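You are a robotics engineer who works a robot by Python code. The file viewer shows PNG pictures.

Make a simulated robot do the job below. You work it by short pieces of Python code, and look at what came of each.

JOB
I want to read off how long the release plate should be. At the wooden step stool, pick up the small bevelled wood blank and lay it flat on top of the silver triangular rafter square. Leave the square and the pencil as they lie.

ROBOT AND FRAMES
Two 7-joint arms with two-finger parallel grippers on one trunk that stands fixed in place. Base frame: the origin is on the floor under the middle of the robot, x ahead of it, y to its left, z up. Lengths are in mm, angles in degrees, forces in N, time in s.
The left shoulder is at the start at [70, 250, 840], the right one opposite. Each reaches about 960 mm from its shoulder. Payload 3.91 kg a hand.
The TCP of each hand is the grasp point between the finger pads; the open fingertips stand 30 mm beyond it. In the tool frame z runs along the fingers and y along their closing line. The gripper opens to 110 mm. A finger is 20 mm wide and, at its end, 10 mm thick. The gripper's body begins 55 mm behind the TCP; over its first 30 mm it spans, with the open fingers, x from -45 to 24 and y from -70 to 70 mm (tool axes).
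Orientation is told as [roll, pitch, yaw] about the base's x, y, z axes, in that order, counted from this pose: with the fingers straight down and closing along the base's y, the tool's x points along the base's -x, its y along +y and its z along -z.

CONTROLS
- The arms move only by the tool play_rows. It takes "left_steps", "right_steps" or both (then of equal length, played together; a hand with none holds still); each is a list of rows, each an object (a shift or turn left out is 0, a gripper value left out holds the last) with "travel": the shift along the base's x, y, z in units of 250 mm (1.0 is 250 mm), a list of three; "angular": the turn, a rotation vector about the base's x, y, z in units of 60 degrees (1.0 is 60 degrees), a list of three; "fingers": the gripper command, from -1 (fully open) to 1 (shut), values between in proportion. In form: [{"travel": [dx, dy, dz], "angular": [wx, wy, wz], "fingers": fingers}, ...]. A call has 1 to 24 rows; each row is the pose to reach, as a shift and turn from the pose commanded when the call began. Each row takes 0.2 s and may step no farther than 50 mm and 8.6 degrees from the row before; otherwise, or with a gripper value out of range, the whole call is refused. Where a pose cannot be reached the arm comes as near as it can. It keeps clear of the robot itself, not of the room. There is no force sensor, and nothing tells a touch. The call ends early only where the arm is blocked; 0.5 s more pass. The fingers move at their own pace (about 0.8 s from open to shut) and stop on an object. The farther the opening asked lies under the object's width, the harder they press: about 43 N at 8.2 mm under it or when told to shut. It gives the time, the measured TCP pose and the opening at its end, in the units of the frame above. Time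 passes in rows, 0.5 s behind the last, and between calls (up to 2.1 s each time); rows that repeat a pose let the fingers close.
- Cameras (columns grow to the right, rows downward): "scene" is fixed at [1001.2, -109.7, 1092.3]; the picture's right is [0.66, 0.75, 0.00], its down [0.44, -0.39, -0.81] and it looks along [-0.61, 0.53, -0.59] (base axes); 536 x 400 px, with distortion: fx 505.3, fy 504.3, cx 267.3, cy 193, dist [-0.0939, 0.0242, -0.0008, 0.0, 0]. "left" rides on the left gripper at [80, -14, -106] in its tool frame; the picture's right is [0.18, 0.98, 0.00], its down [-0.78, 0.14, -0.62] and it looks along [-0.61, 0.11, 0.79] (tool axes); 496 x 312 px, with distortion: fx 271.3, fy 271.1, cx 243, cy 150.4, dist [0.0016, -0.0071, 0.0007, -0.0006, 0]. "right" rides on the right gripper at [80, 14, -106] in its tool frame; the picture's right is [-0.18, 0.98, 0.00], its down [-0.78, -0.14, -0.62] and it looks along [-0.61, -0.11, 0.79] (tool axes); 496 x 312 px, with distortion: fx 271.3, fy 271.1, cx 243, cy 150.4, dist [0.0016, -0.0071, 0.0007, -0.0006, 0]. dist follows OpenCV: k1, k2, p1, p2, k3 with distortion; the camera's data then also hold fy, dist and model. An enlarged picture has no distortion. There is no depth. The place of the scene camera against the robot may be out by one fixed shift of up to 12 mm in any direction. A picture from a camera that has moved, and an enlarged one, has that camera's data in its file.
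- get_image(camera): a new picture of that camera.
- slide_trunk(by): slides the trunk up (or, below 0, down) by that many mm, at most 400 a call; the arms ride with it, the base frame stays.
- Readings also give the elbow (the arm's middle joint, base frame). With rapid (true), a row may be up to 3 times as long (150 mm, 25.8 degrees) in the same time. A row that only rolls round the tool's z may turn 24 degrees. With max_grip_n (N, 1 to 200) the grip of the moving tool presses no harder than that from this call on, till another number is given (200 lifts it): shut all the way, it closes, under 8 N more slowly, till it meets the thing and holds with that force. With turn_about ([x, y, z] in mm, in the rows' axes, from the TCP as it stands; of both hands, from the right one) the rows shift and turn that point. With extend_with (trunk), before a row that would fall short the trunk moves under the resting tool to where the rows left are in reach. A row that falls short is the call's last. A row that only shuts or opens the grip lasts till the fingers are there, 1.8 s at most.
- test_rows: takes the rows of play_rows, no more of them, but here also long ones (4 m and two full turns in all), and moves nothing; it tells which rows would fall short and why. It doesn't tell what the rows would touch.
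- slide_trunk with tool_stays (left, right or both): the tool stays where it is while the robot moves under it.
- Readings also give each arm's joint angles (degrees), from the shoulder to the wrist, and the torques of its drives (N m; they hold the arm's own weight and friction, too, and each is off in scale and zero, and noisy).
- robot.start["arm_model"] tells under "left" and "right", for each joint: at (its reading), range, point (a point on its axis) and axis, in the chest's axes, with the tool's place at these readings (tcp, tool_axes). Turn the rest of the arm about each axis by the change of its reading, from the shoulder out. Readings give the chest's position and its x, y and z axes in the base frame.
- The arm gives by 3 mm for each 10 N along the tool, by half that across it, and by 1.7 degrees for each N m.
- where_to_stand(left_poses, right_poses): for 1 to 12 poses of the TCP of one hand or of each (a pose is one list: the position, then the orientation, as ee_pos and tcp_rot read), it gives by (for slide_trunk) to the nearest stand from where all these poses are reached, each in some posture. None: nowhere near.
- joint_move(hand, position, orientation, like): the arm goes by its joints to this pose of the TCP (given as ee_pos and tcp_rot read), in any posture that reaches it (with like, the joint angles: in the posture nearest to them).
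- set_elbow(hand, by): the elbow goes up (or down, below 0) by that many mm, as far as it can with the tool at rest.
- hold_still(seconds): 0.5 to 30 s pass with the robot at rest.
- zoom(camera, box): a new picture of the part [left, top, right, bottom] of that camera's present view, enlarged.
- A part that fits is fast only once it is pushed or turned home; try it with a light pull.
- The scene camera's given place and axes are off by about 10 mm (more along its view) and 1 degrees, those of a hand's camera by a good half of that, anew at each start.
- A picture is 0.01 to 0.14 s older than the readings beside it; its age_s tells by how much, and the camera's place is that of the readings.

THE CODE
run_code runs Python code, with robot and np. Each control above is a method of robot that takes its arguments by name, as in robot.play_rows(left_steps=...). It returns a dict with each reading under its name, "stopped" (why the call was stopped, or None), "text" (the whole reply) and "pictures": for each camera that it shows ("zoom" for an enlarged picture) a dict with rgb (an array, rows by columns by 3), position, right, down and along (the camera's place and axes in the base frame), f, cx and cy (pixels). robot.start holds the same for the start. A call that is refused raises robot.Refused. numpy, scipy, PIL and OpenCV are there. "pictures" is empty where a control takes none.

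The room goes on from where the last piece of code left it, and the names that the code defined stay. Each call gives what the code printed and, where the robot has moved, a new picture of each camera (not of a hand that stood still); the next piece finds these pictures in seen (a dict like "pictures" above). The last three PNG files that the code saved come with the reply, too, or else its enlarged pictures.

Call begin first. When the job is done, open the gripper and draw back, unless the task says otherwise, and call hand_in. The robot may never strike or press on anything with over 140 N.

Request:
begin()

```text
The code runs in /workdir/runs/start0.
time_s: 0.0
left_ee_pos: [480.9, 517.8, 685.1]
left_tcp_rot: [-0.1, 0.0, 0.1]
left_grip_width: 110.0
left_joint angles: [-17.9, 112.0, 7.6, 107.4, 107.1, -73.3, 19.9]
left_joint torques: [14.26, 14.39, 15.42, -1.5, 0.19, 0.39, -0.15]
left_elbow: [135.5, 619.1, 980.3]
right_ee_pos: [597.0, 3.0, 721.4]
right_tcp_rot: [-0.1, 0.1, 0.1]
right_grip_width: 109.9
right_joint angles: [86.8, 14.7, -74.8, 87.2, -94.0, 104.1, -108.5]
right_joint torques: [28.07, 0.66, 8.93, 2.51, -0.17, 0.21, 0.12]
right_elbow: [463.0, -332.4, 820.6]
trunk travel left (down, up): [-275.0, 665.0]
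chest position: [3.1, 1.2, 839.8]
chest axes: [[1.0, 0.0, -0.0036], [0.0, 1.0, -0.0017], [0.0036, 0.0017, 1.0]]
at 0 s; pictures: scene, right, left
```

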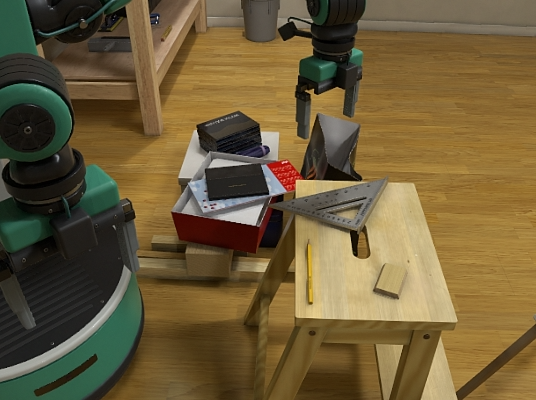

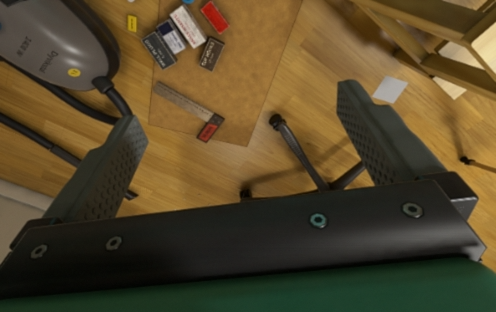

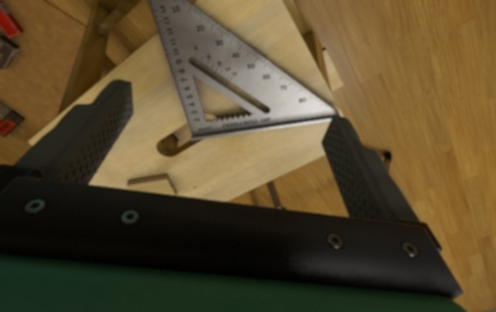

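```python
print(robot.start.keys())
for k,v in robot.start['pictures'].items():
    print(k,{a:(b if a!='rgb' else b.shape) for a,b in v.items()})
z=robot.zoom(camera='scene',box=[260,160,470,340])
print({a:(b if a!='rgb' else b.shape) for a,b in z['pictures']['zoom'].items()})
z2=robot.zoom(camera='scene',box=[350,245,430,315])
z3=robot.zoom(camera='left',box=[110,0,360,220])
print(robot.start['arm_model'])
```

```text
dict_keys(['stopped', 'text', 'time_s', 'left_ee_pos', 'left_tcp_rot', 'left_grip_width', 'left_joint angles', 'left_joint torques', 'left_elbow', 'right_ee_pos', 'right_tcp_rot', 'right_grip_width', 'right_joint angles', 'right_joint torques', 'right_elbow', 'trunk travel left (down, up)', 'chest position', 'chest axes', 'pictures', 'arm_model'])
scene {'position': array([1001.2, -109.7, 1092.3]), 'right': array([0.6598, 0.7515, 0.    ]), 'down': array([ 0.4425, -0.3885, -0.8082]), 'along': array([-0.6074,  0.5332, -0.5889]), 'f': 505.3, 'cx': 267.3, 'cy': 193.0, 'fy': 504.3, 'dist': array([-0.0939,  0.0242, -0.0008,  0.    ,  0.    ]), 'model': 'radial', 'age_s': 0.033, 'rgb': (400, 536, 3)}
right {'position': array([518.3,  17. , 825.8]), 'right': array([ 0.1804,  0.9836, -0.0012]), 'down': array([ 0.7768, -0.1417,  0.6136]), 'along': array([ 0.6033, -0.1117, -0.7896]), 'f': 271.3, 'cx': 243.0, 'cy': 150.4, 'fy': 271.1, 'dist': array([ 0.0016, -0.0071,  0.0007, -0.0006,  0.    ]), 'model': 'radial', 'age_s': 0.053, 'rgb': (312, 496, 3)}
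left {'position': array([400.7, 504.8, 792.5]), 'right': array([-0.1787,  0.9839, -0.001 ]), 'down': array([0.7756, 0.1415, 0.6152]), 'along': array([ 0.6054,  0.1092, -0.7883]), 'f': 271.3, 'cx': 243.0, 'cy': 150.4, 'fy': 271.1, 'dist': array([ 0.0016, -0.0071,  0.0007, -0.0006,  0.    ]), 'model': 'radial', 'age_s': 0.033, 'rgb': (312, 496, 3)}
{'position': array([1001.2, -109.7, 1092.3]), 'right': array([0.6598, 0.7515, 0.    ]), 'down': array([ 0.4425, -0.3885, -0.8082]), 'along': array([-0.6074,  0.5332, -0.5889]), 'f': 1083.9, 'cx': 53.3, 'cy': 71.8, 'age_s': 0.033, 'rgb': (396, 536, 3)}
{'left': {'at': [-17.88, 111.99, 7.57, 107.37, 107.12, -73.26, 19.86], 'range': [[-66.0, 170.0], [-23.0, 147.0], [-147.0, 147.0], [2.0, 144.0], [-164.0, 164.0], [-115.0, 115.0], [-172.0, 172.0]], 'point': [[67.0, 173.0, 0.9], [67.0, 248.6, 1.0], [80.6, 359.8, 44.0], [132.1, 618.2, 140.6], [247.0, 597.3, 112.8], [474.2, 516.0, 41.6], [474.5, 516.1, -13.4]], 'axis': [[0.0, -1.0, -0.0017], [0.9528, 0.0005, -0.3036], [-0.1137, -0.9267, -0.3583], [-0.1535, 0.3727, -0.9152], [-0.9029, 0.3234, 0.2832], [-0.3385, -0.9409, -0.0047], [-0.0063, -0.0028, 1.0]], 'slides': [False, False, False, False, False, False, False], 'tcp': [475.4, 516.5, -148.4], 'tool_axes': [[-1.0, -0.0012, -0.0063], [-0.0012, 1.0, 0.0027], [0.0063, 0.0028, -1.0]]}, 'right': {'at': [86.8, 14.74, -74.76, 87.2, -94.05, 104.14, -108.48], 'range': [[-66.0, 170.0], [-23.0, 147.0], [-147.0, 147.0], [2.0, 144.0], [-164.0, 164.0], [-115.0, 115.0], [-172.0, 172.0]], 'point': [[67.0, -175.8, 0.3], [67.0, -251.4, 0.1], [182.9, -282.0, -6.0], [458.5, -334.5, -15.2], [513.7, -231.7, 12.9], [590.6, -0.4, 75.4], [591.0, -0.3, 20.4]], 'axis': [[0.0, -1.0, -0.0017], [-0.0523, 0.0017, -0.9986], [0.9658, -0.2543, -0.051], [-0.0163, -0.2558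, 0.9666], [0.3058, 0.9191, 0.2484], [-0.9484, 0.3169, -0.0052], [0.0063, 0.0025, -1.0]], 'slides': [False, False, False, False, False, False, False], 'tcp': [591.8, 0.0, -114.6], 'tool_axes': [[-1.0, -0.0001, -0.0063], [-0.0001, 1.0, 0.0025], [0.0063, 0.0025, -1.0]]}}
at 0 s; pictures: 002_zoom.png, 003_zoom.png, 004_zoom.png
```

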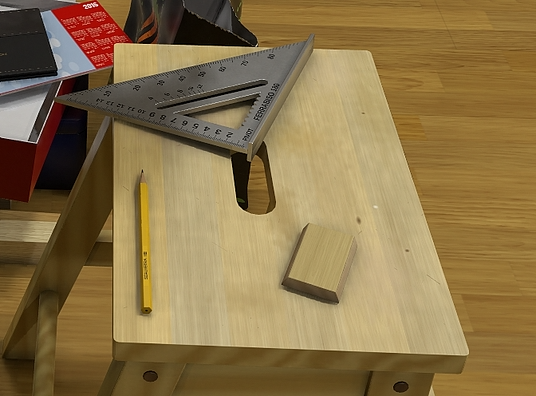

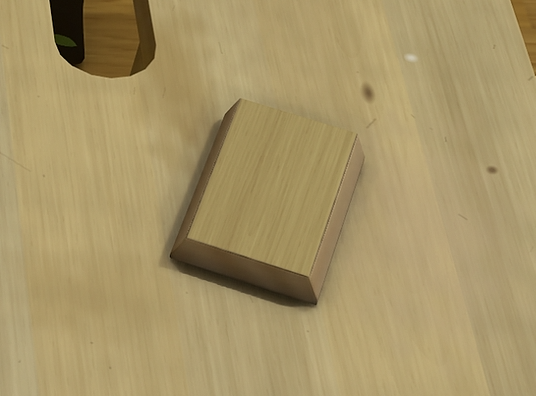

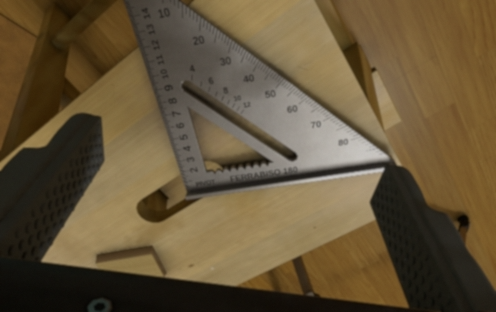

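```python
import cv2
from PIL import Image
def ray(p,u,v):
    f=p['f']; fy=p.get('fy',f)
    if 'dist' in p and p['dist'] is not None:
        K=np.array([[f,0,p['cx']],[0,fy,p['cy']],[0,0,1]])
        x,y=cv2.undistortPoints(np.array([[[u,v]]],float),K,np.array(p['dist'],float))[0,0]
    else:
        x,y=(u-p['cx'])/f,(v-p['cy'])/fy
    d=np.array(p['along'])+x*np.array(p['right'])+y*np.array(p['down'])
    return np.array(p['position'],float),d/np.linalg.norm(d)
def onz(p,u,v,z):
    o,d=ray(p,u,v); return o+d*(z-o[2])/d[2]
def tri(*obs):
    A=np.zeros((3,3));b=np.zeros(3);rs=[ray(*o) for o in obs]
    for o,d in rs:
        M=np.eye(3)-np.outer(d,d);A+=M;b+=M@o
    X=np.linalg.solve(A,b)
    return X.round(1),[round(np.linalg.norm(np.cross(X-o,d)),1) for o,d in rs]
def proj(p,X):
    X=np.array(X,float)-p['position']
    c=np.array([X@p['right'],X@p['down'],X@p['along']])
    f=p['f'];fy=p.get('fy',f)
    K=np.array([[f,0,p['cx']],[0,fy,p['cy']],[0,0,1]])
    return cv2.projectPoints(c[None],np.zeros(3),np.zeros(3),K,np.array(p.get('dist',np.zeros(5)),float))[0][0,0]
S1=z['pictures']['zoom'];S2=z2['pictures']['zoom'];L1=z3['pictures']['zoom']
print('pivot',tri((S1,249,152),(L1,189,196)))
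print('tip80',tri((S1,313,36),(L1,391,163)))
print('slot end',tri((S1,265,82),(L1,295,157)))
print('slot end',tri((S1,157,105),(L1,185,84)))
print('inner corner',tri((S1,236,128),(L1,205,172)))
print('blank',tri((S2,241,99),(L1,97,262)))
print('blank',tri((S2,358,135),(L1,153,254)))
for n,uv in dict(c1=(114,44),c2=(370,51),c3=(468,353),c4=(113,343),p0=(142,170),p1=(146,313)).items():
    print(n,onz(S1,*uv,500).round())
```

```text
pivot (array([598.4, 471.5, 514.2]), [np.float64(9.9), np.float64(9.9)])
tip80 (array([532.8, 631.3, 524.9]), [np.float64(5.7), np.float64(5.7)])
slot end (array([544. , 554.7, 515.6]), [np.float64(8.5), np.float64(8.5)])
slot end (array([501.9, 461.7, 509.5]), [np.float64(9.1), np.float64(9.1)])
inner corner (array([571.4, 484.2, 515.7]), [np.float64(8.4), np.float64(8.4)])
blank (array([689.2, 404.2, 535.8]), [np.float64(6.6), np.float64(6.6)])
blank (array([703.4, 449.5, 502. ]), [np.float64(6.4), np.float64(6.4)])
c1 [395. 500. 500.]
c2 [564. 676. 500.]
c3 [823. 424. 500.]
c4 [657. 248. 500.]
p0 [542. 391. 500.]
p1 [653. 284. 500.]
at 0 s; pictures: none, as the robot has not moved
```

```python
from scipy.spatial.transform import Rotation as Rot
R0=np.diag([-1.,1,-1])
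def Rof(rpy): return Rot.from_euler('xyz',rpy,degrees=True).as_matrix()@R0
last=robot.start
def go(pos,rpy,hand='left',step=35,astep=7,fingers=None,hold=1,**kw):
    global last
    p0=np.array(last[hand+'_ee_pos']);Ra=Rof(last[hand+'_tcp_rot'])
    d=np.array(pos,float)-p0
    w=Rot.from_matrix(Rof(rpy)@Ra.T).as_rotvec(degrees=True)
    n=int(max(1,np.ceil(np.linalg.norm(d)/step),np.ceil(np.linalg.norm(w)/astep)))
    rows=[]
    for i in list(range(1,n+1))+[n]*hold:
        r={'travel':(d*i/n/250).tolist(),'angular':(w*i/n/60).tolist()}
        if fingers is not None:r['fingers']=fingers
        rows.append(r)
    assert len(rows)<=24,len(rows)
    last=robot.play_rows(**{hand+'_steps':rows},**kw)
    print(last['stopped'],last[hand+'_ee_pos'],last[hand+'_tcp_rot'],last[hand+'_grip_width'],last[hand+'_joint angles'])
    return last
def save(p,name,s=2):
    im=Image.fromarray(p['rgb']);im.resize((im.width*s,im.height*s),Image.LANCZOS).save(name)
for uv in [(241,99),(358,135),(309,277),(187,237)]: print(onz(S2,*uv,512).round(1))
for uv in [(170,257),(317,304),(364,160)]: print(onz(S2,*uv,500).round(1))
views={}
go([540,430,740],[0,0,0]);views['a']=robot.get_image(camera='left')['pictures']['left']
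save(views['a'],'a.png')
go([620,400,670],[0,0,0]);views['b']=robot.get_image(camera='left')['pictures']['left']
save(views['b'],'b.png')
```

```text
[678.5 433.4 512. ]
[710.6 447.1 512. ]
[735.  391.1 512. ]
[703.1 377.5 512. ]
[698.7 377.9 500. ]
[737.1 394.9 500. ]
[712.  451.4 500. ]
None [539.6, 430.5, 742.2] [-0.2, 0.0, 0.1] 110.0 [-29.9, 126.6, 22.1, 103.7, 118.7, -71.4, 25.5]
None [618.4, 398.6, 671.8] [0.1, 0.2, 0.0] 110.0 [-48.6, 136.5, 28.5, 91.6, 121.3, -63.0, 24.4]
at 3 s; pictures: scene, left, a.png, b.png
```

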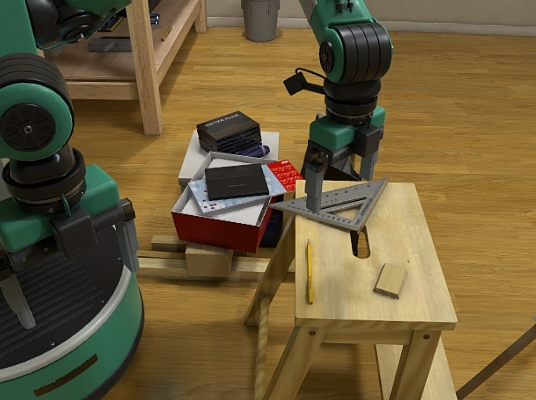

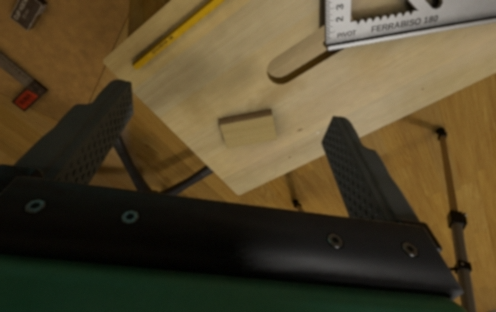

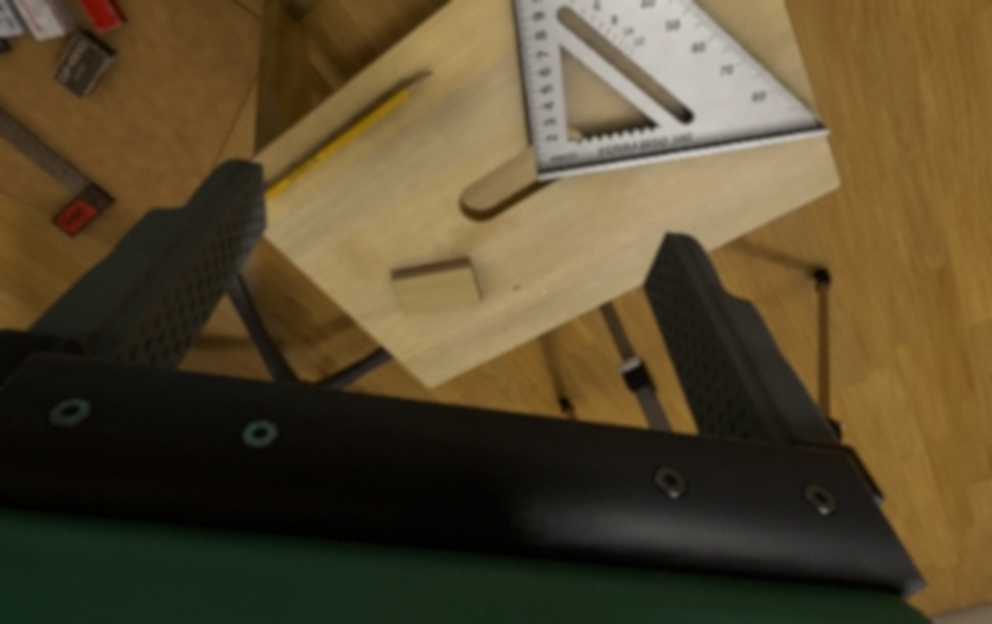

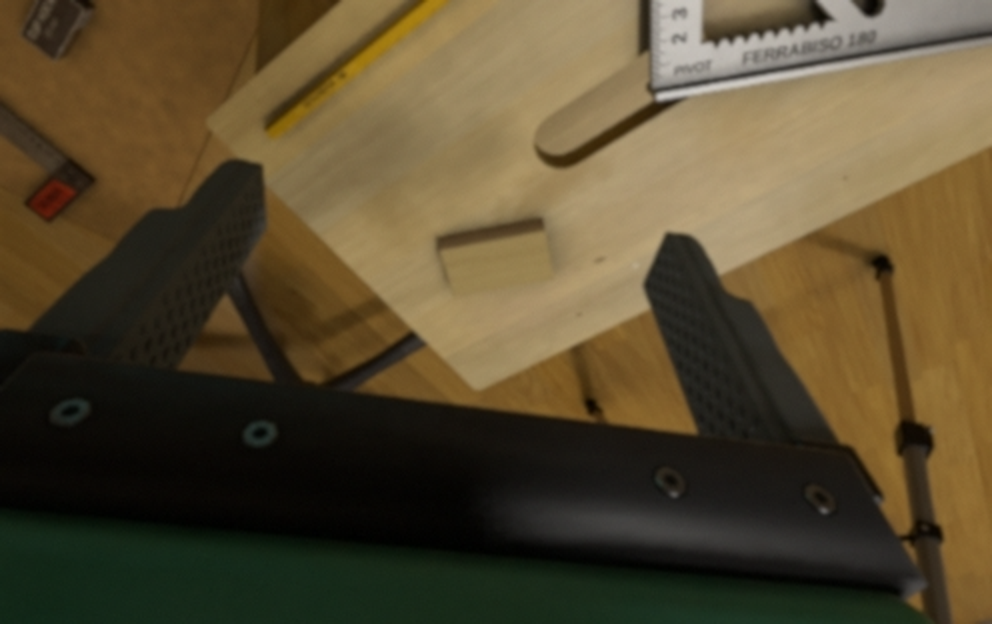

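```python
def zm(box,cam='left'):
    return robot.zoom(camera=cam,box=box)['pictures']['zoom']
views['b1']=zm([190,85,310,160]);save(views['b1'],'b1.png')
go([690,420,610],[0,0,0],hold=2);views['c']=robot.get_image(camera='left')['pictures']['left']
save(views['c'],'c.png')
c=proj(views['c'],[700,415,505]);print(c)
views['c1']=zm([int(c[0]-80),int(c[1]-50),int(c[0]+80),int(c[1]+50)]);save(views['c1'],'c1.png')
```

```text
None [688.9, 421.5, 607.8] [0.2, -0.1, 0.1] 110.0 [-63.3, 141.1, 32.9, 74.1, 124.4, -61.1, 15.7]
[231.61253837  80.18387034]
at 5 s; pictures: scene, left, b1.png, c.png, c1.png
```

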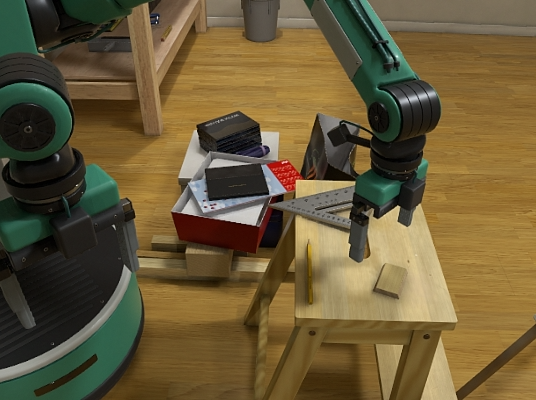

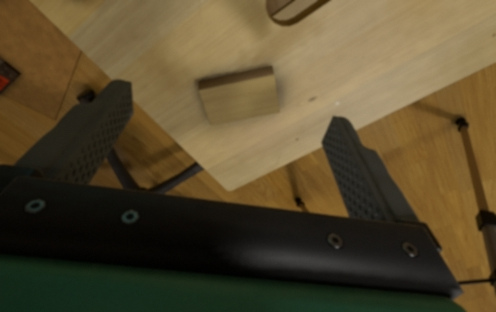

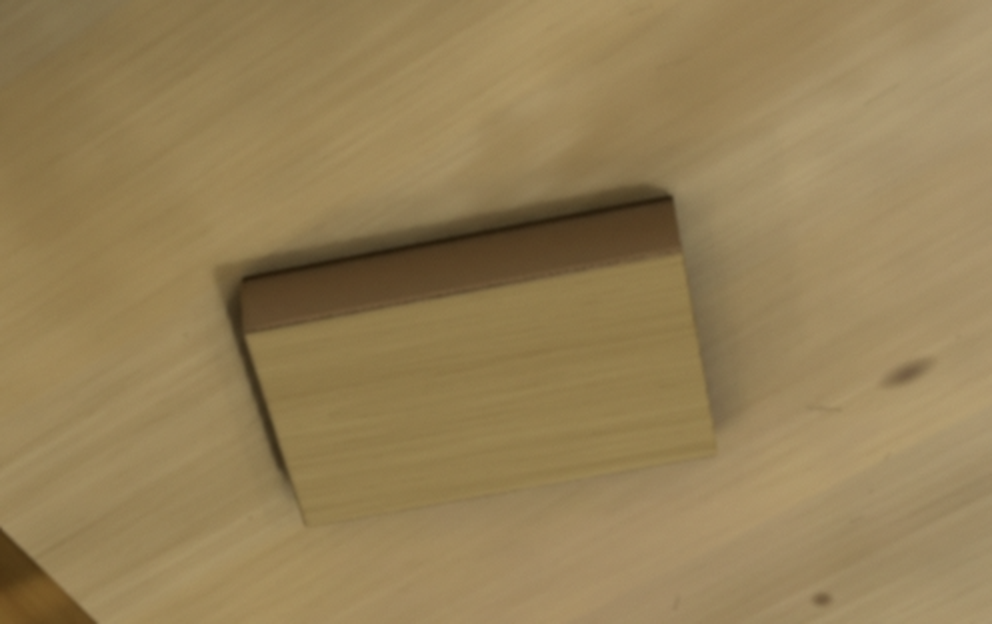

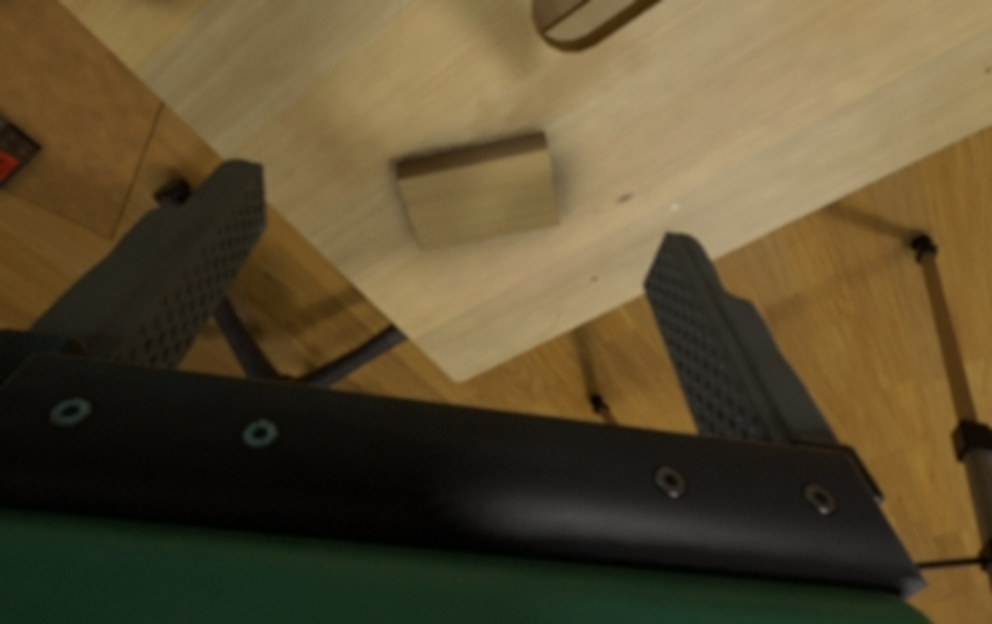

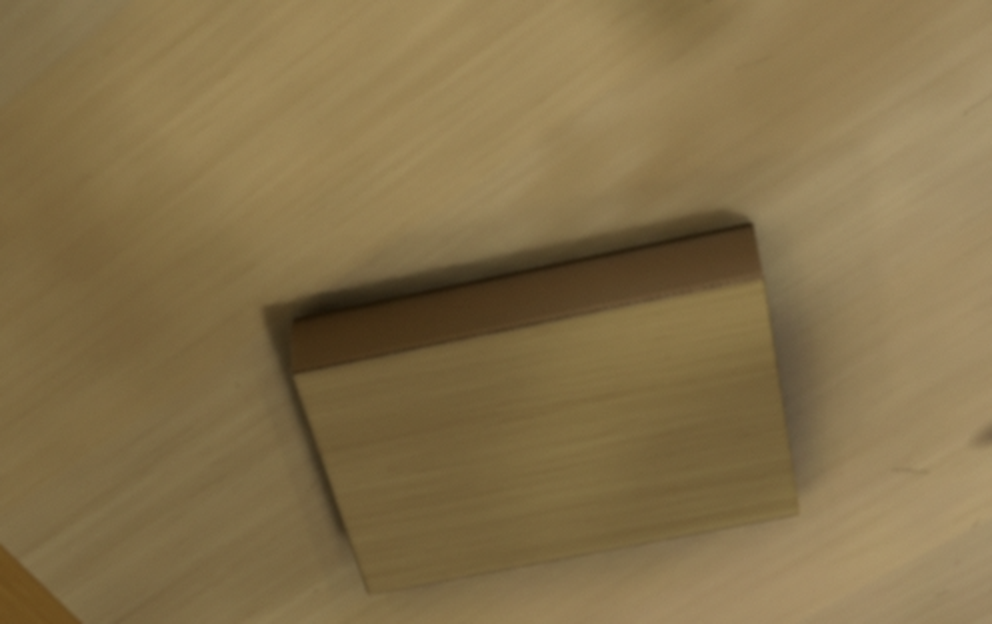

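```python
go([690,450,640],[0,0,-35],hold=1)
go([690,440,600],[0,0,-67],hold=3)
views['d']=robot.get_image(camera='left')['pictures']['left']
c=proj(views['d'],[712,420,505]);print(c)
views['d1']=zm([int(c[0]-80),int(c[1]-50),int(c[0]+80),int(c[1]+50)]);save(views['d1'],'d1.png')
views['s3']=zm([365,255,415,305],'scene');save(views['s3'],'s3.png')
```

```text
None [690.2, 450.3, 641.8] [-0.1, -0.2, -35.3] 110.0 [-63.0, 136.9, 38.6, 71.5, 120.8, -67.8, -21.9]
None [690.5, 441.8, 598.6] [0.1, 0.2, -66.8] 110.0 [-66.5, 138.4, 37.2, 71.9, 120.7, -63.0, -52.2]
[249.99149456 107.57774097]
at 8 s; pictures: scene, left, d1.png, s3.png
```

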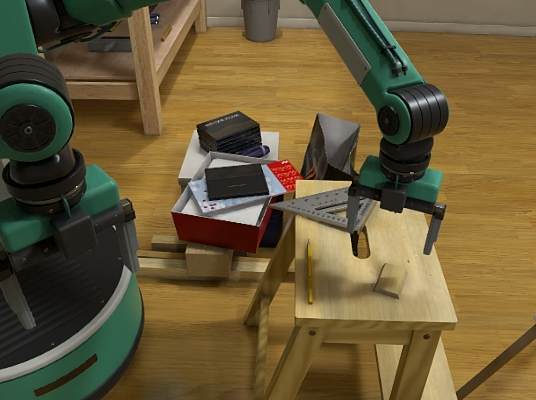

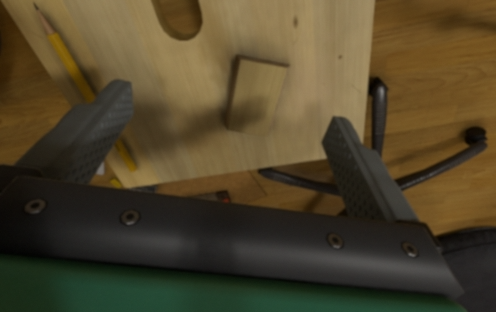

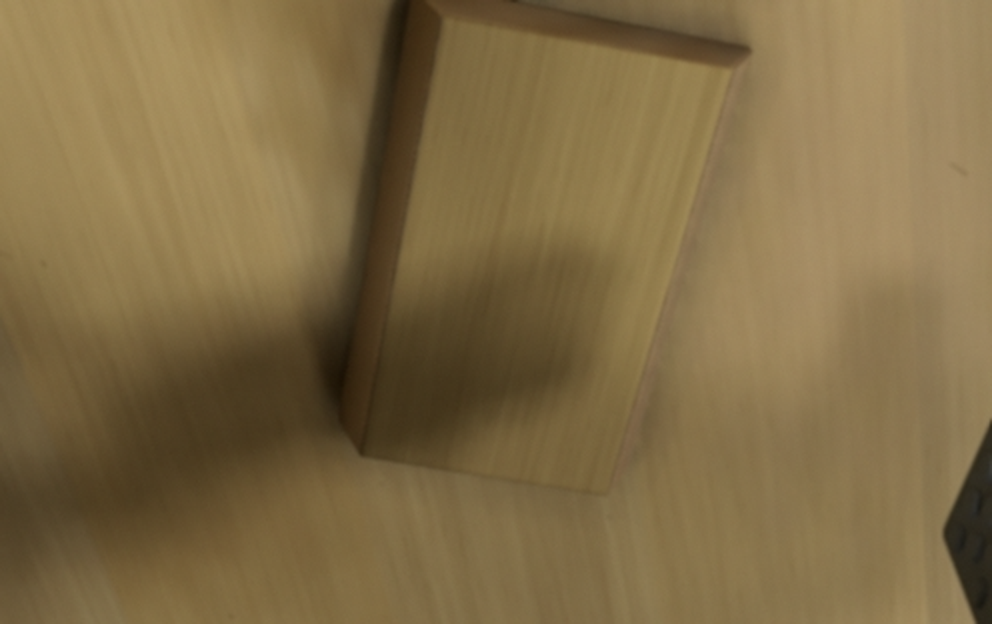

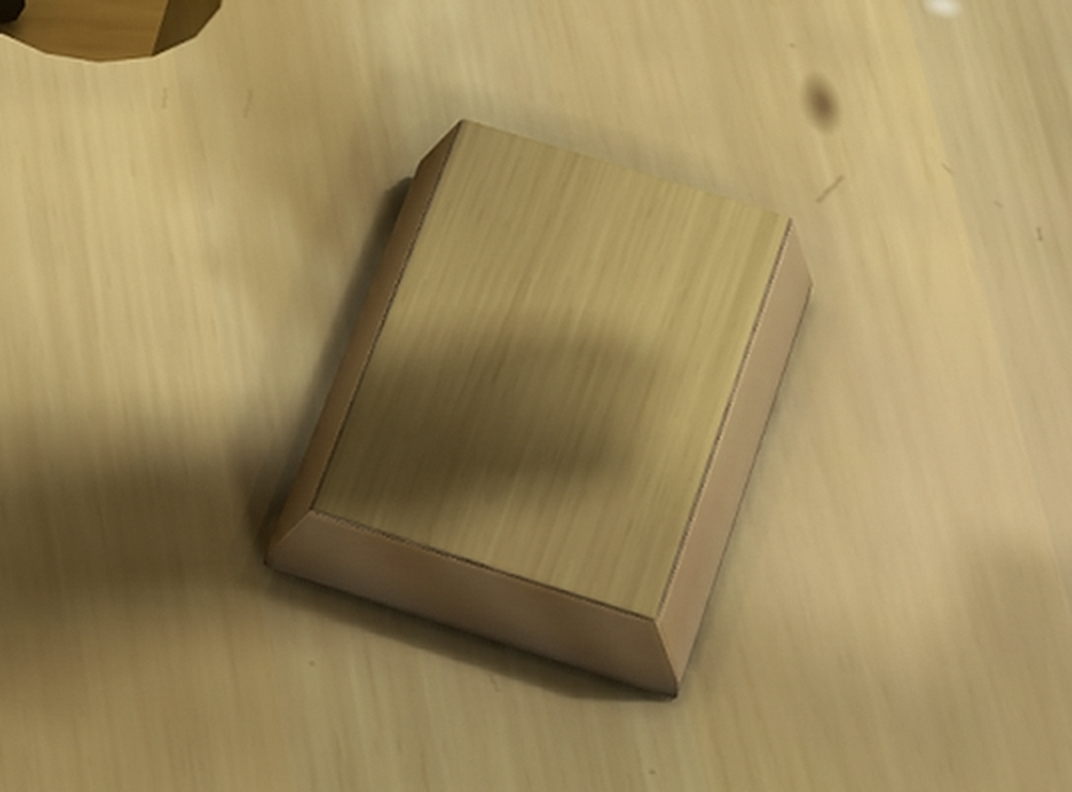

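```python
views['d2']=zm([190,0,370,140]);save(views['d2'],'d2.png')
go([550,570,670],[0,0,-67],hold=3)
views['e']=robot.get_image(camera='left')['pictures']['left']
views['e1']=zm([100,0,400,190]);save(views['e1'],'e1.png')
go([480,520,670],[0,0,0],hold=3)
views['f']=robot.get_image(camera='left')['pictures']['left']
views['f1']=zm([100,0,400,190]);save(views['f1'],'f1.png')
```

```text
None [550.6, 569.1, 669.0] [-0.1, -0.1, -67.1] 110.0 [-39.1, 114.2, 24.2, 89.9, 109.5, -73.3, -57.0]
None [480.4, 519.5, 669.6] [0.0, -0.1, -0.1] 110.0 [-20.9, 108.9, 10.9, 107.7, 103.8, -74.2, 21.0]
at 13 s; pictures: scene, left, d2.png, e1.png, f1.png
```

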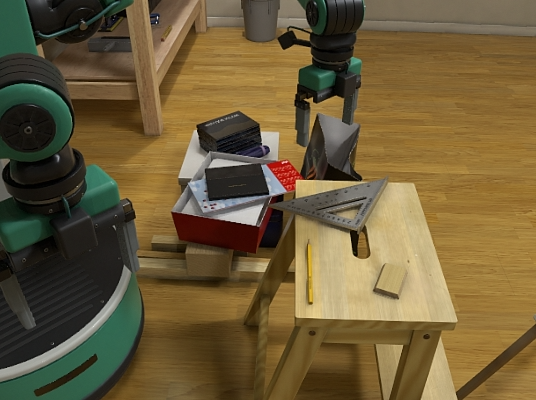

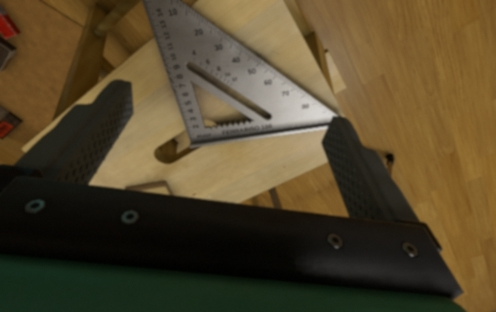

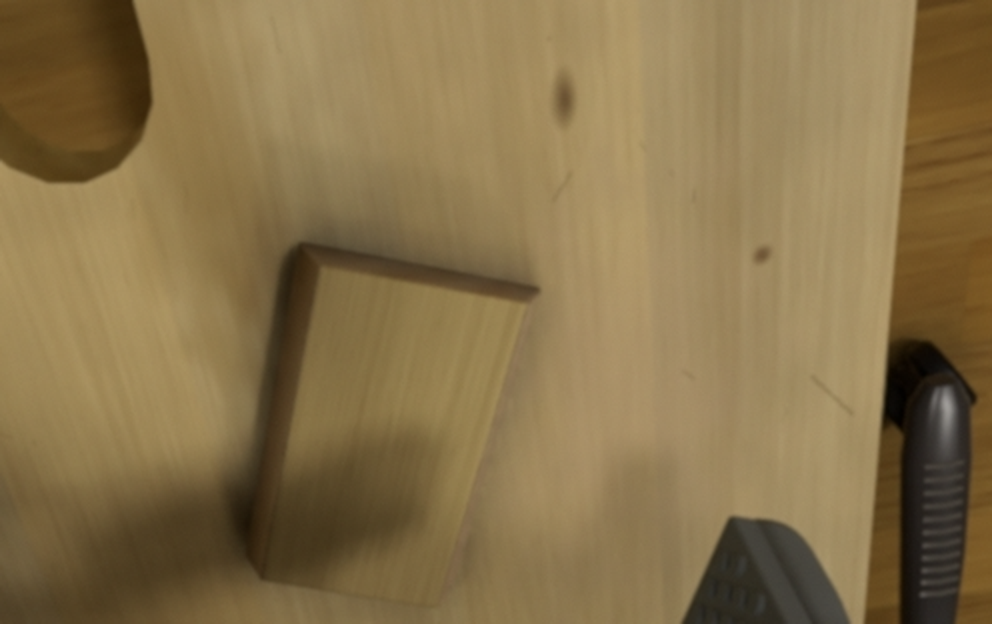

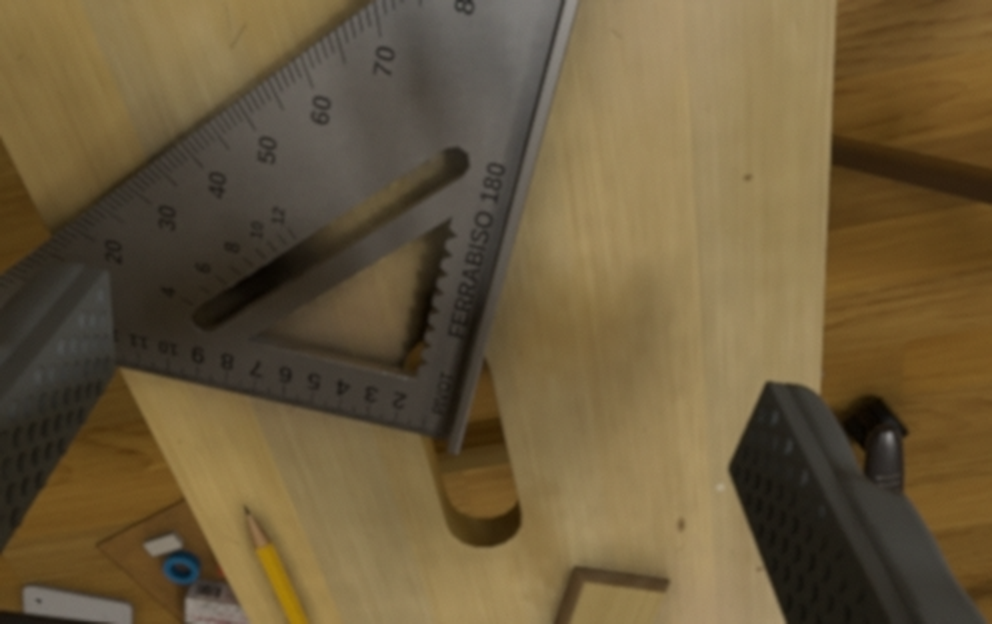

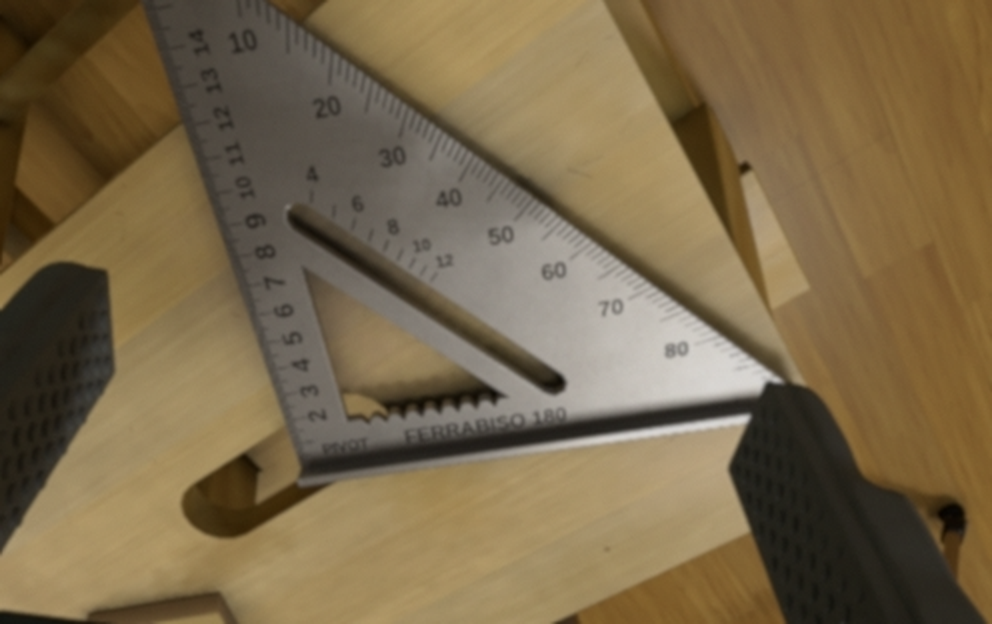

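```python
views['s4']=zm([265,160,400,245],'scene');save(views['s4'],'s4.png')
print(views['s4']['rgb'].shape, views['s3']['rgb'].shape)
go([560,500,630],[0,0,23],hold=3)
views['g']=robot.get_image(camera='left')['pictures']['left']
views['g1']=zm([100,0,400,190]);save(views['g1'],'g1.png')
```

```text
(396, 536, 3) (396, 536, 3)
None [560.1, 498.1, 632.7] [-0.1, 0.1, 23.0] 110.0 [-43.1, 122.8, 20.4, 95.8, 113.3, -62.1, 40.9]
at 14 s; pictures: scene, left, s4.png, g1.png
```

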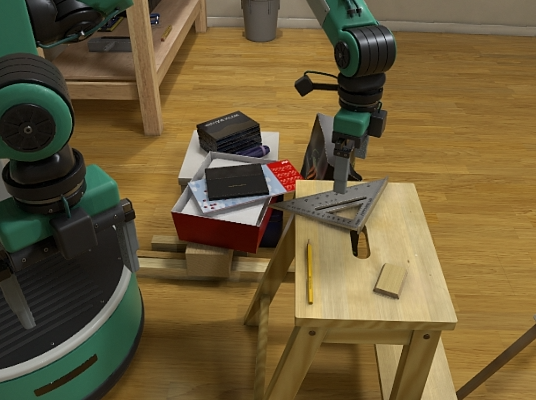

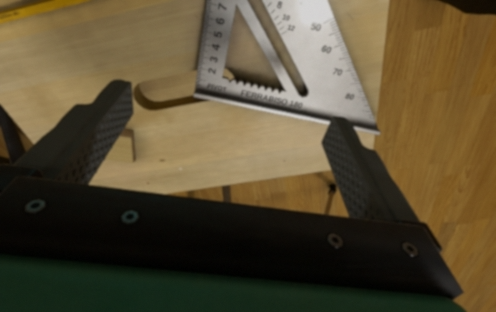

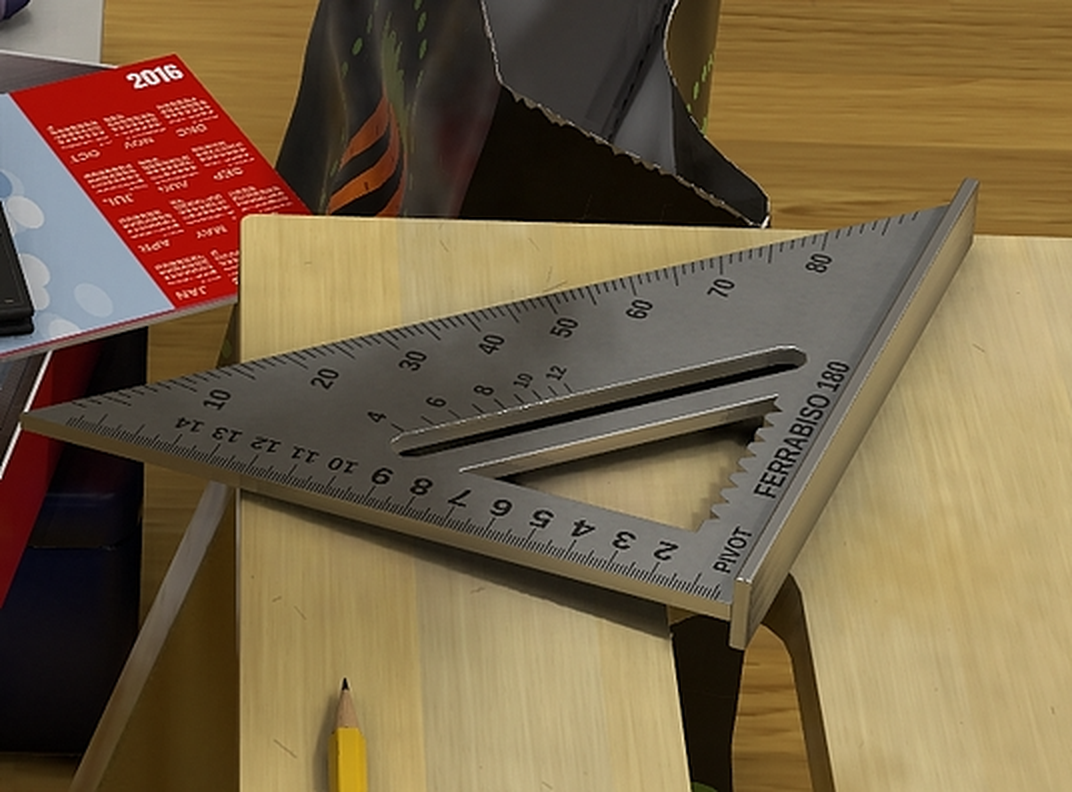

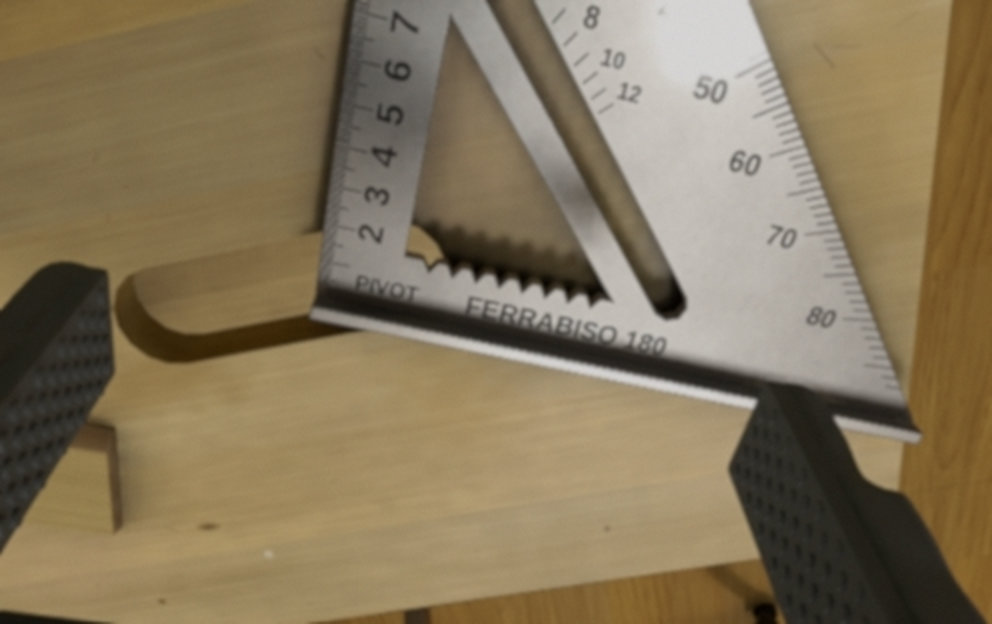

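```python
from scipy.optimize import least_squares
obs={
'A':{'b1':(681,252),'c1':(762,278),'d1':(441,16),'d2':(319,264),'s3':(462,120),'e1':(582,582),'g1':(108,447)},
'B':{'b1':(717,453),'c1':(799,512),'d1':(733,68),'d2':(527,302),'s3':(792,219),'e1':(662,591),'g1':(116,532)},
'C':{'b1':(306,525),'c1':(369,593),'d1':(606,493),'d2':(437,606),'s3':(655,619)},
'D':{'b1':(246,333),'c1':(294,375),'d1':(362,455),'d2':(263,578),'s3':(313,511)},
'A0':{'b1':(672,197),'c1':(752,224),'d2':(302,243),'s3':(417,166),'e1':(575,567),'g1':(116,426)},
'B0':{'d1':(751,50),'d2':(540,290),'s3':(812,285),'e1':(669,580)},
'D0':{'b1':(243,279),'c1':(293,320),'d1':(340,422),'d2':(248,555),'s3':(265,562)},
'knot':{'b1':(907,373),'d2':(564,99),'s3':(820,102),'e1':(681,524),'g1':(208,526),'c':(624,198)},
'knot2':{'b1':(822,599),'d2':(762,254),'g1':(162,601),'c':(594,279)},
'knot3':{'e1':(747,177),'f1':(606,549),'g1':(607,528)},
'n50':{'e1':(267,150),'f1':(501,235),'g1':(710,90),'s4':(565,327)},
'n60':{'e1':(320,110),'f1':(554,271),'g1':(745,163),'s4':(640,309)},
'n70':{'e1':(384,61),'f1':(611,307),'g1':(781,237),'s4':(721,288)},
'n80':{'f1':(677,349),'g1':(821,317),'s4':(819,263)},
'n40':{'e1':(216,185),'f1':(449,198),'s4':(491,344)},
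'n30':{'e1':(167,218),'f1':(393,157),'s4':(413,361)},
'n20':{'e1':(114,251),'f1':(327,107),'s4':(324,378)},
'n10':{'f1':(243,41),'s4':(217,399)},
'k12':{'e1':(279,215),'f1':(445,261),'g1':(629,93),'s4':(556,373)},
'r2':{'e1':(398,400),'f1':(317,415),'g1':(371,234),'s4':(665,551)},
'r5':{'e1':(314,381),'f1':(292,338),'g1':(390,114),'s4':(541,519)},
'r7':{'e1':(256,369),'f1':(274,283),'g1':(404,23),'s4':(460,498)},
'f_piv':{'e1':(454,453),'f1':(302,484),'g1':(311,315),'s4':(743,581)},
'f_far':{'g1':(920,438),'s4':(973,180)},
}
def corr(p,x):
    q=dict(p);M=np.array([p['right'],p['down'],p['along']]).T
    M2=M@Rot.from_rotvec(x[3:6],degrees=True).as_matrix()
    q['position']=p['position']+M@x[:3];q['right'],q['down'],q['along']=M2.T
    return q
def px(uv): return np.array(uv)/2-0.25
names=list(obs)
X0=np.array([tri(*[(views[v],*px(uv)) for v,uv in obs[n].items()])[0] for n in names])
vn=sorted({v[0] for n in names for v in obs[n] if v[0]!='s'})
def cams(x):
    out={}
    for v in views:
        if v[0]=='s': out[v]=corr(views[v],x[6:12])
        else:
            e=x[12+6*vn.index(v[0]):][:6] if v[0] in vn else np.zeros(6)
            out[v]=corr(views[v],x[:6]+e)
    return out
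nc=12+6*len(vn)
def res(x):
    C=cams(x);P=x[nc:].reshape(-1,3);r=[]
    for n,X in zip(names,P):
        for v,uv in obs[n].items(): r+=list((proj(C[v],X)-px(uv))/1.0)
    r+=list(x[:6]/[4,4,4,.5,.5,.5])+list(x[6:12]/[10,10,12,.8,.8,.8])+list(x[12:nc]/np.tile([.6,.6,.6,.12,.12,.12],len(vn)))
    return np.array(r)
sol=least_squares(res,np.r_[np.zeros(nc),X0.ravel()],loss='soft_l1')
x=sol.x;print(x[:6].round(2),x[6:12].round(2),np.sqrt(np.mean(sol.fun**2)));print(x[12:nc].reshape(-1,6).round(2))
P=dict(zip(names,x[nc:].reshape(-1,3)))
cov=np.linalg.inv(sol.jac.T@sol.jac);sd=np.sqrt(np.diag(cov))[nc:].reshape(-1,3)
for n,s in zip(names,sd):print(n,P[n].round(1),s.round(1))
xl=x[:6].copy();xs=x[6:12].copy()
```

```text
[ 4.89  2.89  1.6   0.25  0.15 -0.36] [ 9.13 -2.5  11.01  0.09  0.87  0.36] 0.39618357496420276
[[ 0.11 -0.   -0.25 -0.01  0.03 -0.03]
 [ 0.14 -0.09  0.07  0.01  0.03 -0.01]
 [-0.09  0.09  0.31 -0.   -0.02  0.02]
 [ 0.15 -0.03 -0.02  0.01  0.02  0.02]
 [-0.18 -0.23 -0.18  0.06 -0.03 -0.01]
 [-0.06  0.34  0.11 -0.05 -0.02 -0.01]]
A [687.4 451.9 512.1] [0.7 0.7 4.7]
B [719.3 465.7 511.8] [0.7 0.7 4.7]
C [743.2 408.9 512.2] [0.8 0.8 4.7]
D [711.6 395.5 512. ] [0.7 0.7 4.7]
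A0 [684.1 450.6 503.7] [0.7 0.7 4.7]
B0 [722.6 466.9 503.8] [0.7 0.7 4.8]
D0 [708.4 393.8 503.4] [0.7 0.8 4.7]
knot [706.5 491.9 502.7] [0.7 0.7 4.8]
knot2 [750.  492.  502.7] [1.1 0.8 4.9]
knot3 [630.7 607.2 502.9] [1.2 1.  5. ]
n50 [505.  536.4 511.8] [0.9 0.9 4.8]
n60 [512.9 555.2 512.6] [0.9 0.9 4.8]
n70 [521.3 576.2 513.3] [0.9 0.9 4.8]
n80 [531.5 601.7 514.3] [1.  1.1 4.9]
n40 [496.8 518.6 511. ] [0.9 0.9 4.8]
n30 [488.2 500.4 510. ] [0.9 0.9 4.8]
n20 [477.9 480.1 509.1] [0.9 1.  4.8]
n10 [465.3 455.9 508. ] [1.  1.  4.8]
k12 [516.3 520.7 511.7] [0.8 0.9 4.8]
r2 [579.9 485.8 514.2] [0.7 0.7 4.7]
r5 [552.  475.1 512.4] [0.7 0.8 4.7]
r7 [533.4 467.9 511.5] [0.8 0.8 4.7]
f_piv [604.8 482.6 522.5] [0.7 0.7 4.7]
f_far [541.2 650.  522.5] [1.1 1.5 5. ]
at 14 s; pictures: none, as the robot has not moved
```

```python
cen=(P['A']+P['B']+P['C']+P['D'])/4;ax=(P['A']+P['B']-P['C']-P['D']);yawb=np.degrees(np.arctan2(ax[1],ax[0]))-90
print(cen,yawb)
go([cen[0],cen[1],620],[0,0,yawb],hold=1,fingers=-0.55)
go([cen[0],cen[1],565],[0,0,yawb],step=20,hold=3)
def tool(pt):
    return np.array(last['left_ee_pos'])+Rof(last['left_tcp_rot'])@np.array(pt,float)
from PIL import ImageDraw
def mark(p,pts,name,s=2):
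    q=corr(p,xs if abs(p['position'][0]-1001.2)<1 else xl)
    im=Image.fromarray(p['rgb']);im=im.resize((im.width*s,im.height*s),Image.LANCZOS);d=ImageDraw.Draw(im)
    for X in pts:
        u,v=(proj(q,X)+0.5)*s-0.5;d.ellipse([u-2,v-2,u+2,v+2],fill=(255,0,0))
    im.save(name)
def tips():
    w=last['left_grip_width']/2
    return [tool([a,b,30]) for a in(-10,10) for b in (-w-10,-w,w,w+10)]
views['s5']=zm([345,215,445,305],'scene');mark(views['s5'],tips()+[P[k] for k in 'ABCD'],'s5.png')
views['h1']=zm([120,40,370,200]);mark(views['h1'],tips()+[P[k] for k in 'ABCD'],'h1.png')
```

```text
[715.41344119 430.50781473 512.0185254 ] 22.998541222339256
None [714.4, 430.4, 617.2] [0.2, 0.1, 22.9] 85.0 [-66.0, 143.1, 35.0, 66.3, 126.6, -64.7, 34.4]
None [714.3, 431.4, 591.9] [0.2, 0.0, 22.9] 85.0 [-66.0, 146.2, 27.9, 66.0, 133.2, -59.7, 31.7]
at 17 s; pictures: scene, left, s5.png, h1.png
```

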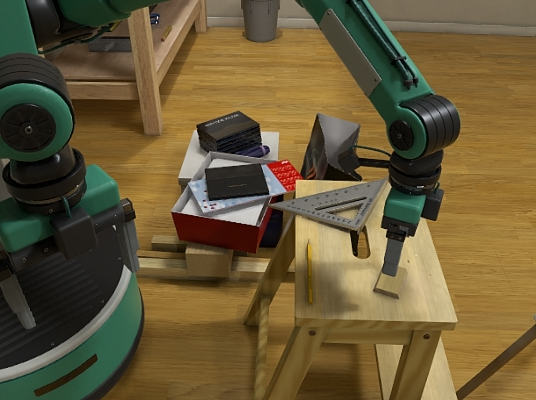

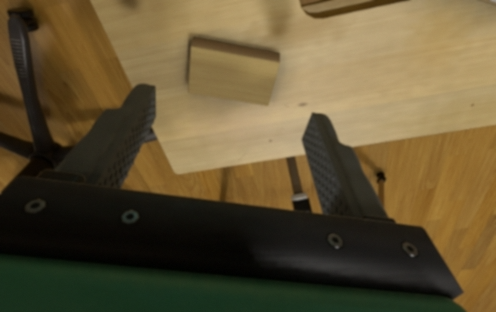

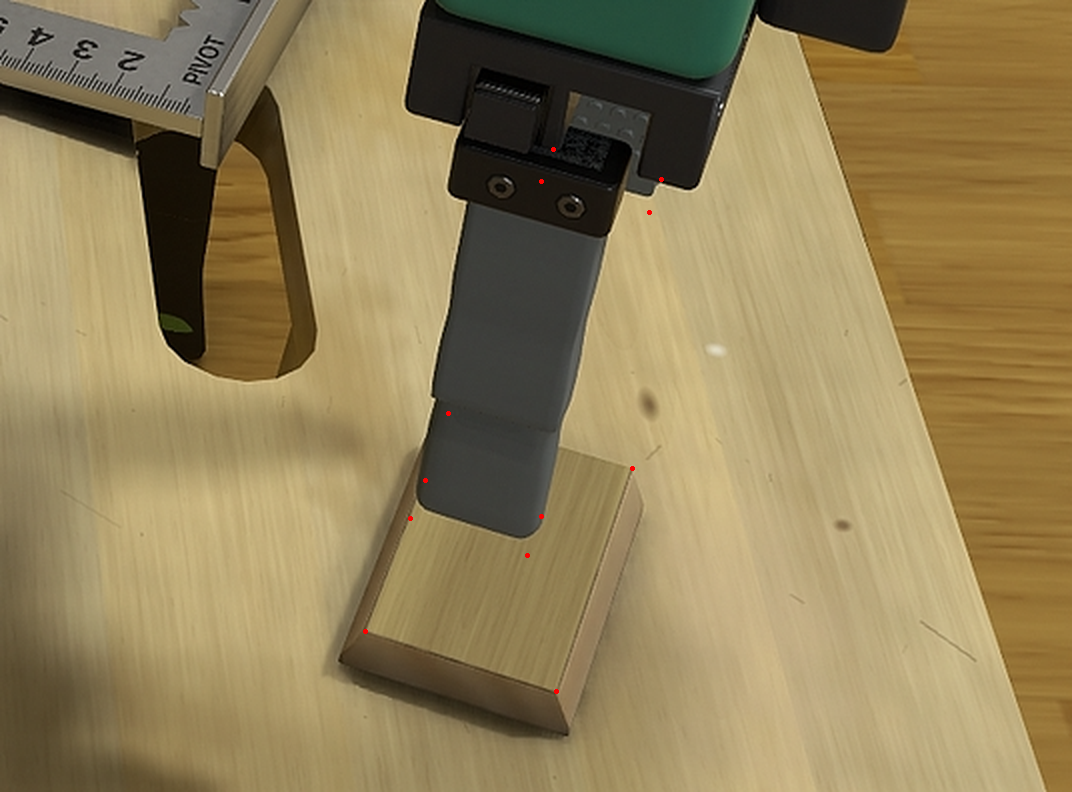

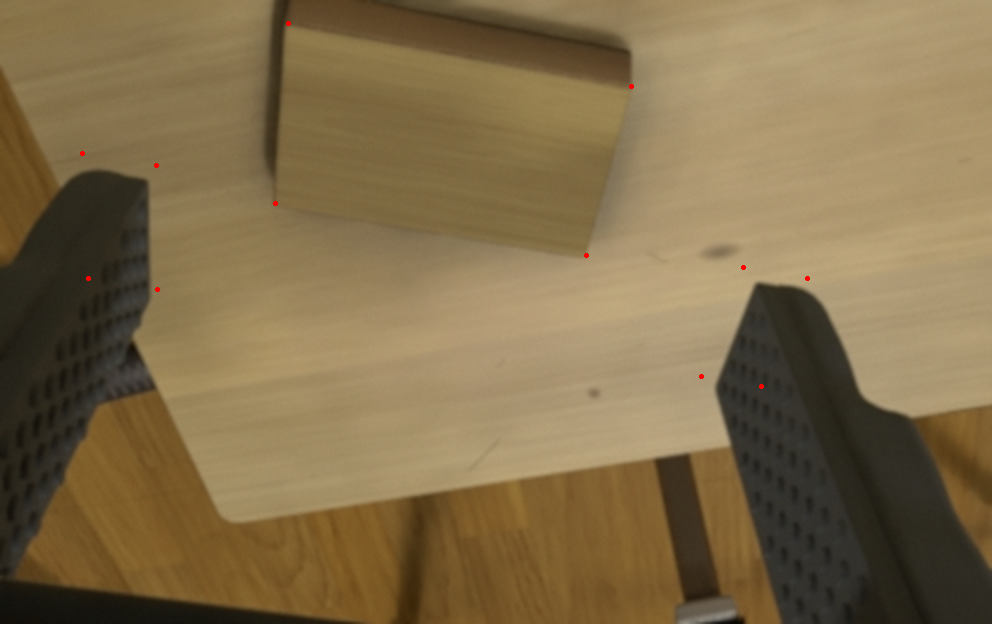

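```python
q=corr(views['h1'],xl);w=last['left_grip_width']/2
ob=[((10,-w,30),(148,181)),((-10,-w,30),(150,300)),((10,w,30),(757,283)),((-10,w,30),(716,388))]
s=least_squares(lambda d:np.concatenate([proj(q,tool(np.array(a)+d))-px(b) for a,b in ob]),np.zeros(3));print(s.x,s.fun.round(1))
print(last['left_elbow'],last['chest position'])
print(robot.where_to_stand(left_poses=[[715,430,530,0,0,23],[715,430,600,0,0,23],[530,520,540,0,0,-69],[530,520,600,0,0,-69]])['text'])
print(robot.test_rows(left_steps=[{'travel':[0,0,-0.26]}])['text'])
```

```text
[ 1.24859822  0.51302452 -5.88728043] [ 0.7 -2.5  0.2  1.8  0.2 -1.3 -1.3  2.3]
[386.1, 462.8, 960.9] [4.3, 1.3, 838.6]
by: 0.0
left hand would fall short: row 1 (row 1: joint 1, 2 at its end (1 is at the shoulder); short by 61.0 mm and 0.0 degrees; another posture of the arm reaches the last pose; with extend_with the robot looks for a place from which the rows are in reach)
at 17 s; pictures: scene
```

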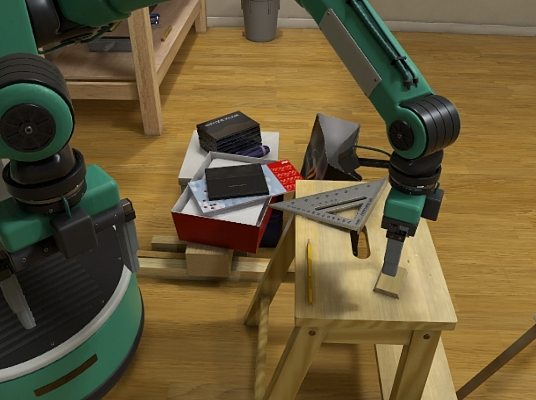

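```python
go([cen[0],cen[1],625],[0,0,yawb],hold=1)
last=robot.set_elbow(hand='left',by=-120);print(last['text'])
print(robot.test_rows(left_steps=[{'travel':[0,0,-0.2]},{'travel':[0,0,-0.4]}])['text'])
```

```text
None [714.8, 430.2, 625.5] [-0.2, -0.1, 23.3] 85.0 [-63.7, 144.8, 30.5, 66.6, 131.1, -63.1, 33.0]
time_s: 18.2
left_ee_pos: [714.4, 431.2, 624.3]
left_tcp_rot: [-0.2, 0.0, 23.3]
left_grip_width: 85.0
left_joint angles: [-64.6, 143.4, 33.7, 66.6, 128.1, -64.6, 34.2]
left_joint torques: [32.7, 4.07, 12.54, -4.24, 0.19, 0.26, 0.06]
left_elbow: [374.0, 480.7, 966.6]
left hand out of reach, approached as far as the arm can: row 1
right_ee_pos: [597.3, 3.2, 721.2]
right_tcp_rot: [-0.1, 0.1, 0.1]
right_grip_width: 109.9
right_joint angles: [86.9, 14.7, -74.7, 87.2, -94.0, 104.3, -108.4]
right_joint torques: [28.87, 0.33, 9.17, 2.11, -0.06, 0.27, 0.09]
right_elbow: [462.3, -331.1, 825.4]
trunk travel left (down, up): [-275.0, 665.0]
chest position: [5.2, 0.1, 840.2]
chest axes: [[1.0, 0.0, -0.0047], [0.0, 1.0, -0.0015], [0.0047, 0.0015, 1.0]]
left hand would fall short: row 1, 2 (row 1: joint 1, 2 at its end (1 is at the shoulder); short by 16.0 mm and 0.0 degrees; another posture of the arm reaches the last pose; with extend_with the robot looks for a place from which the rows are in reach)
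at 18 s; pictures: scene, left
```

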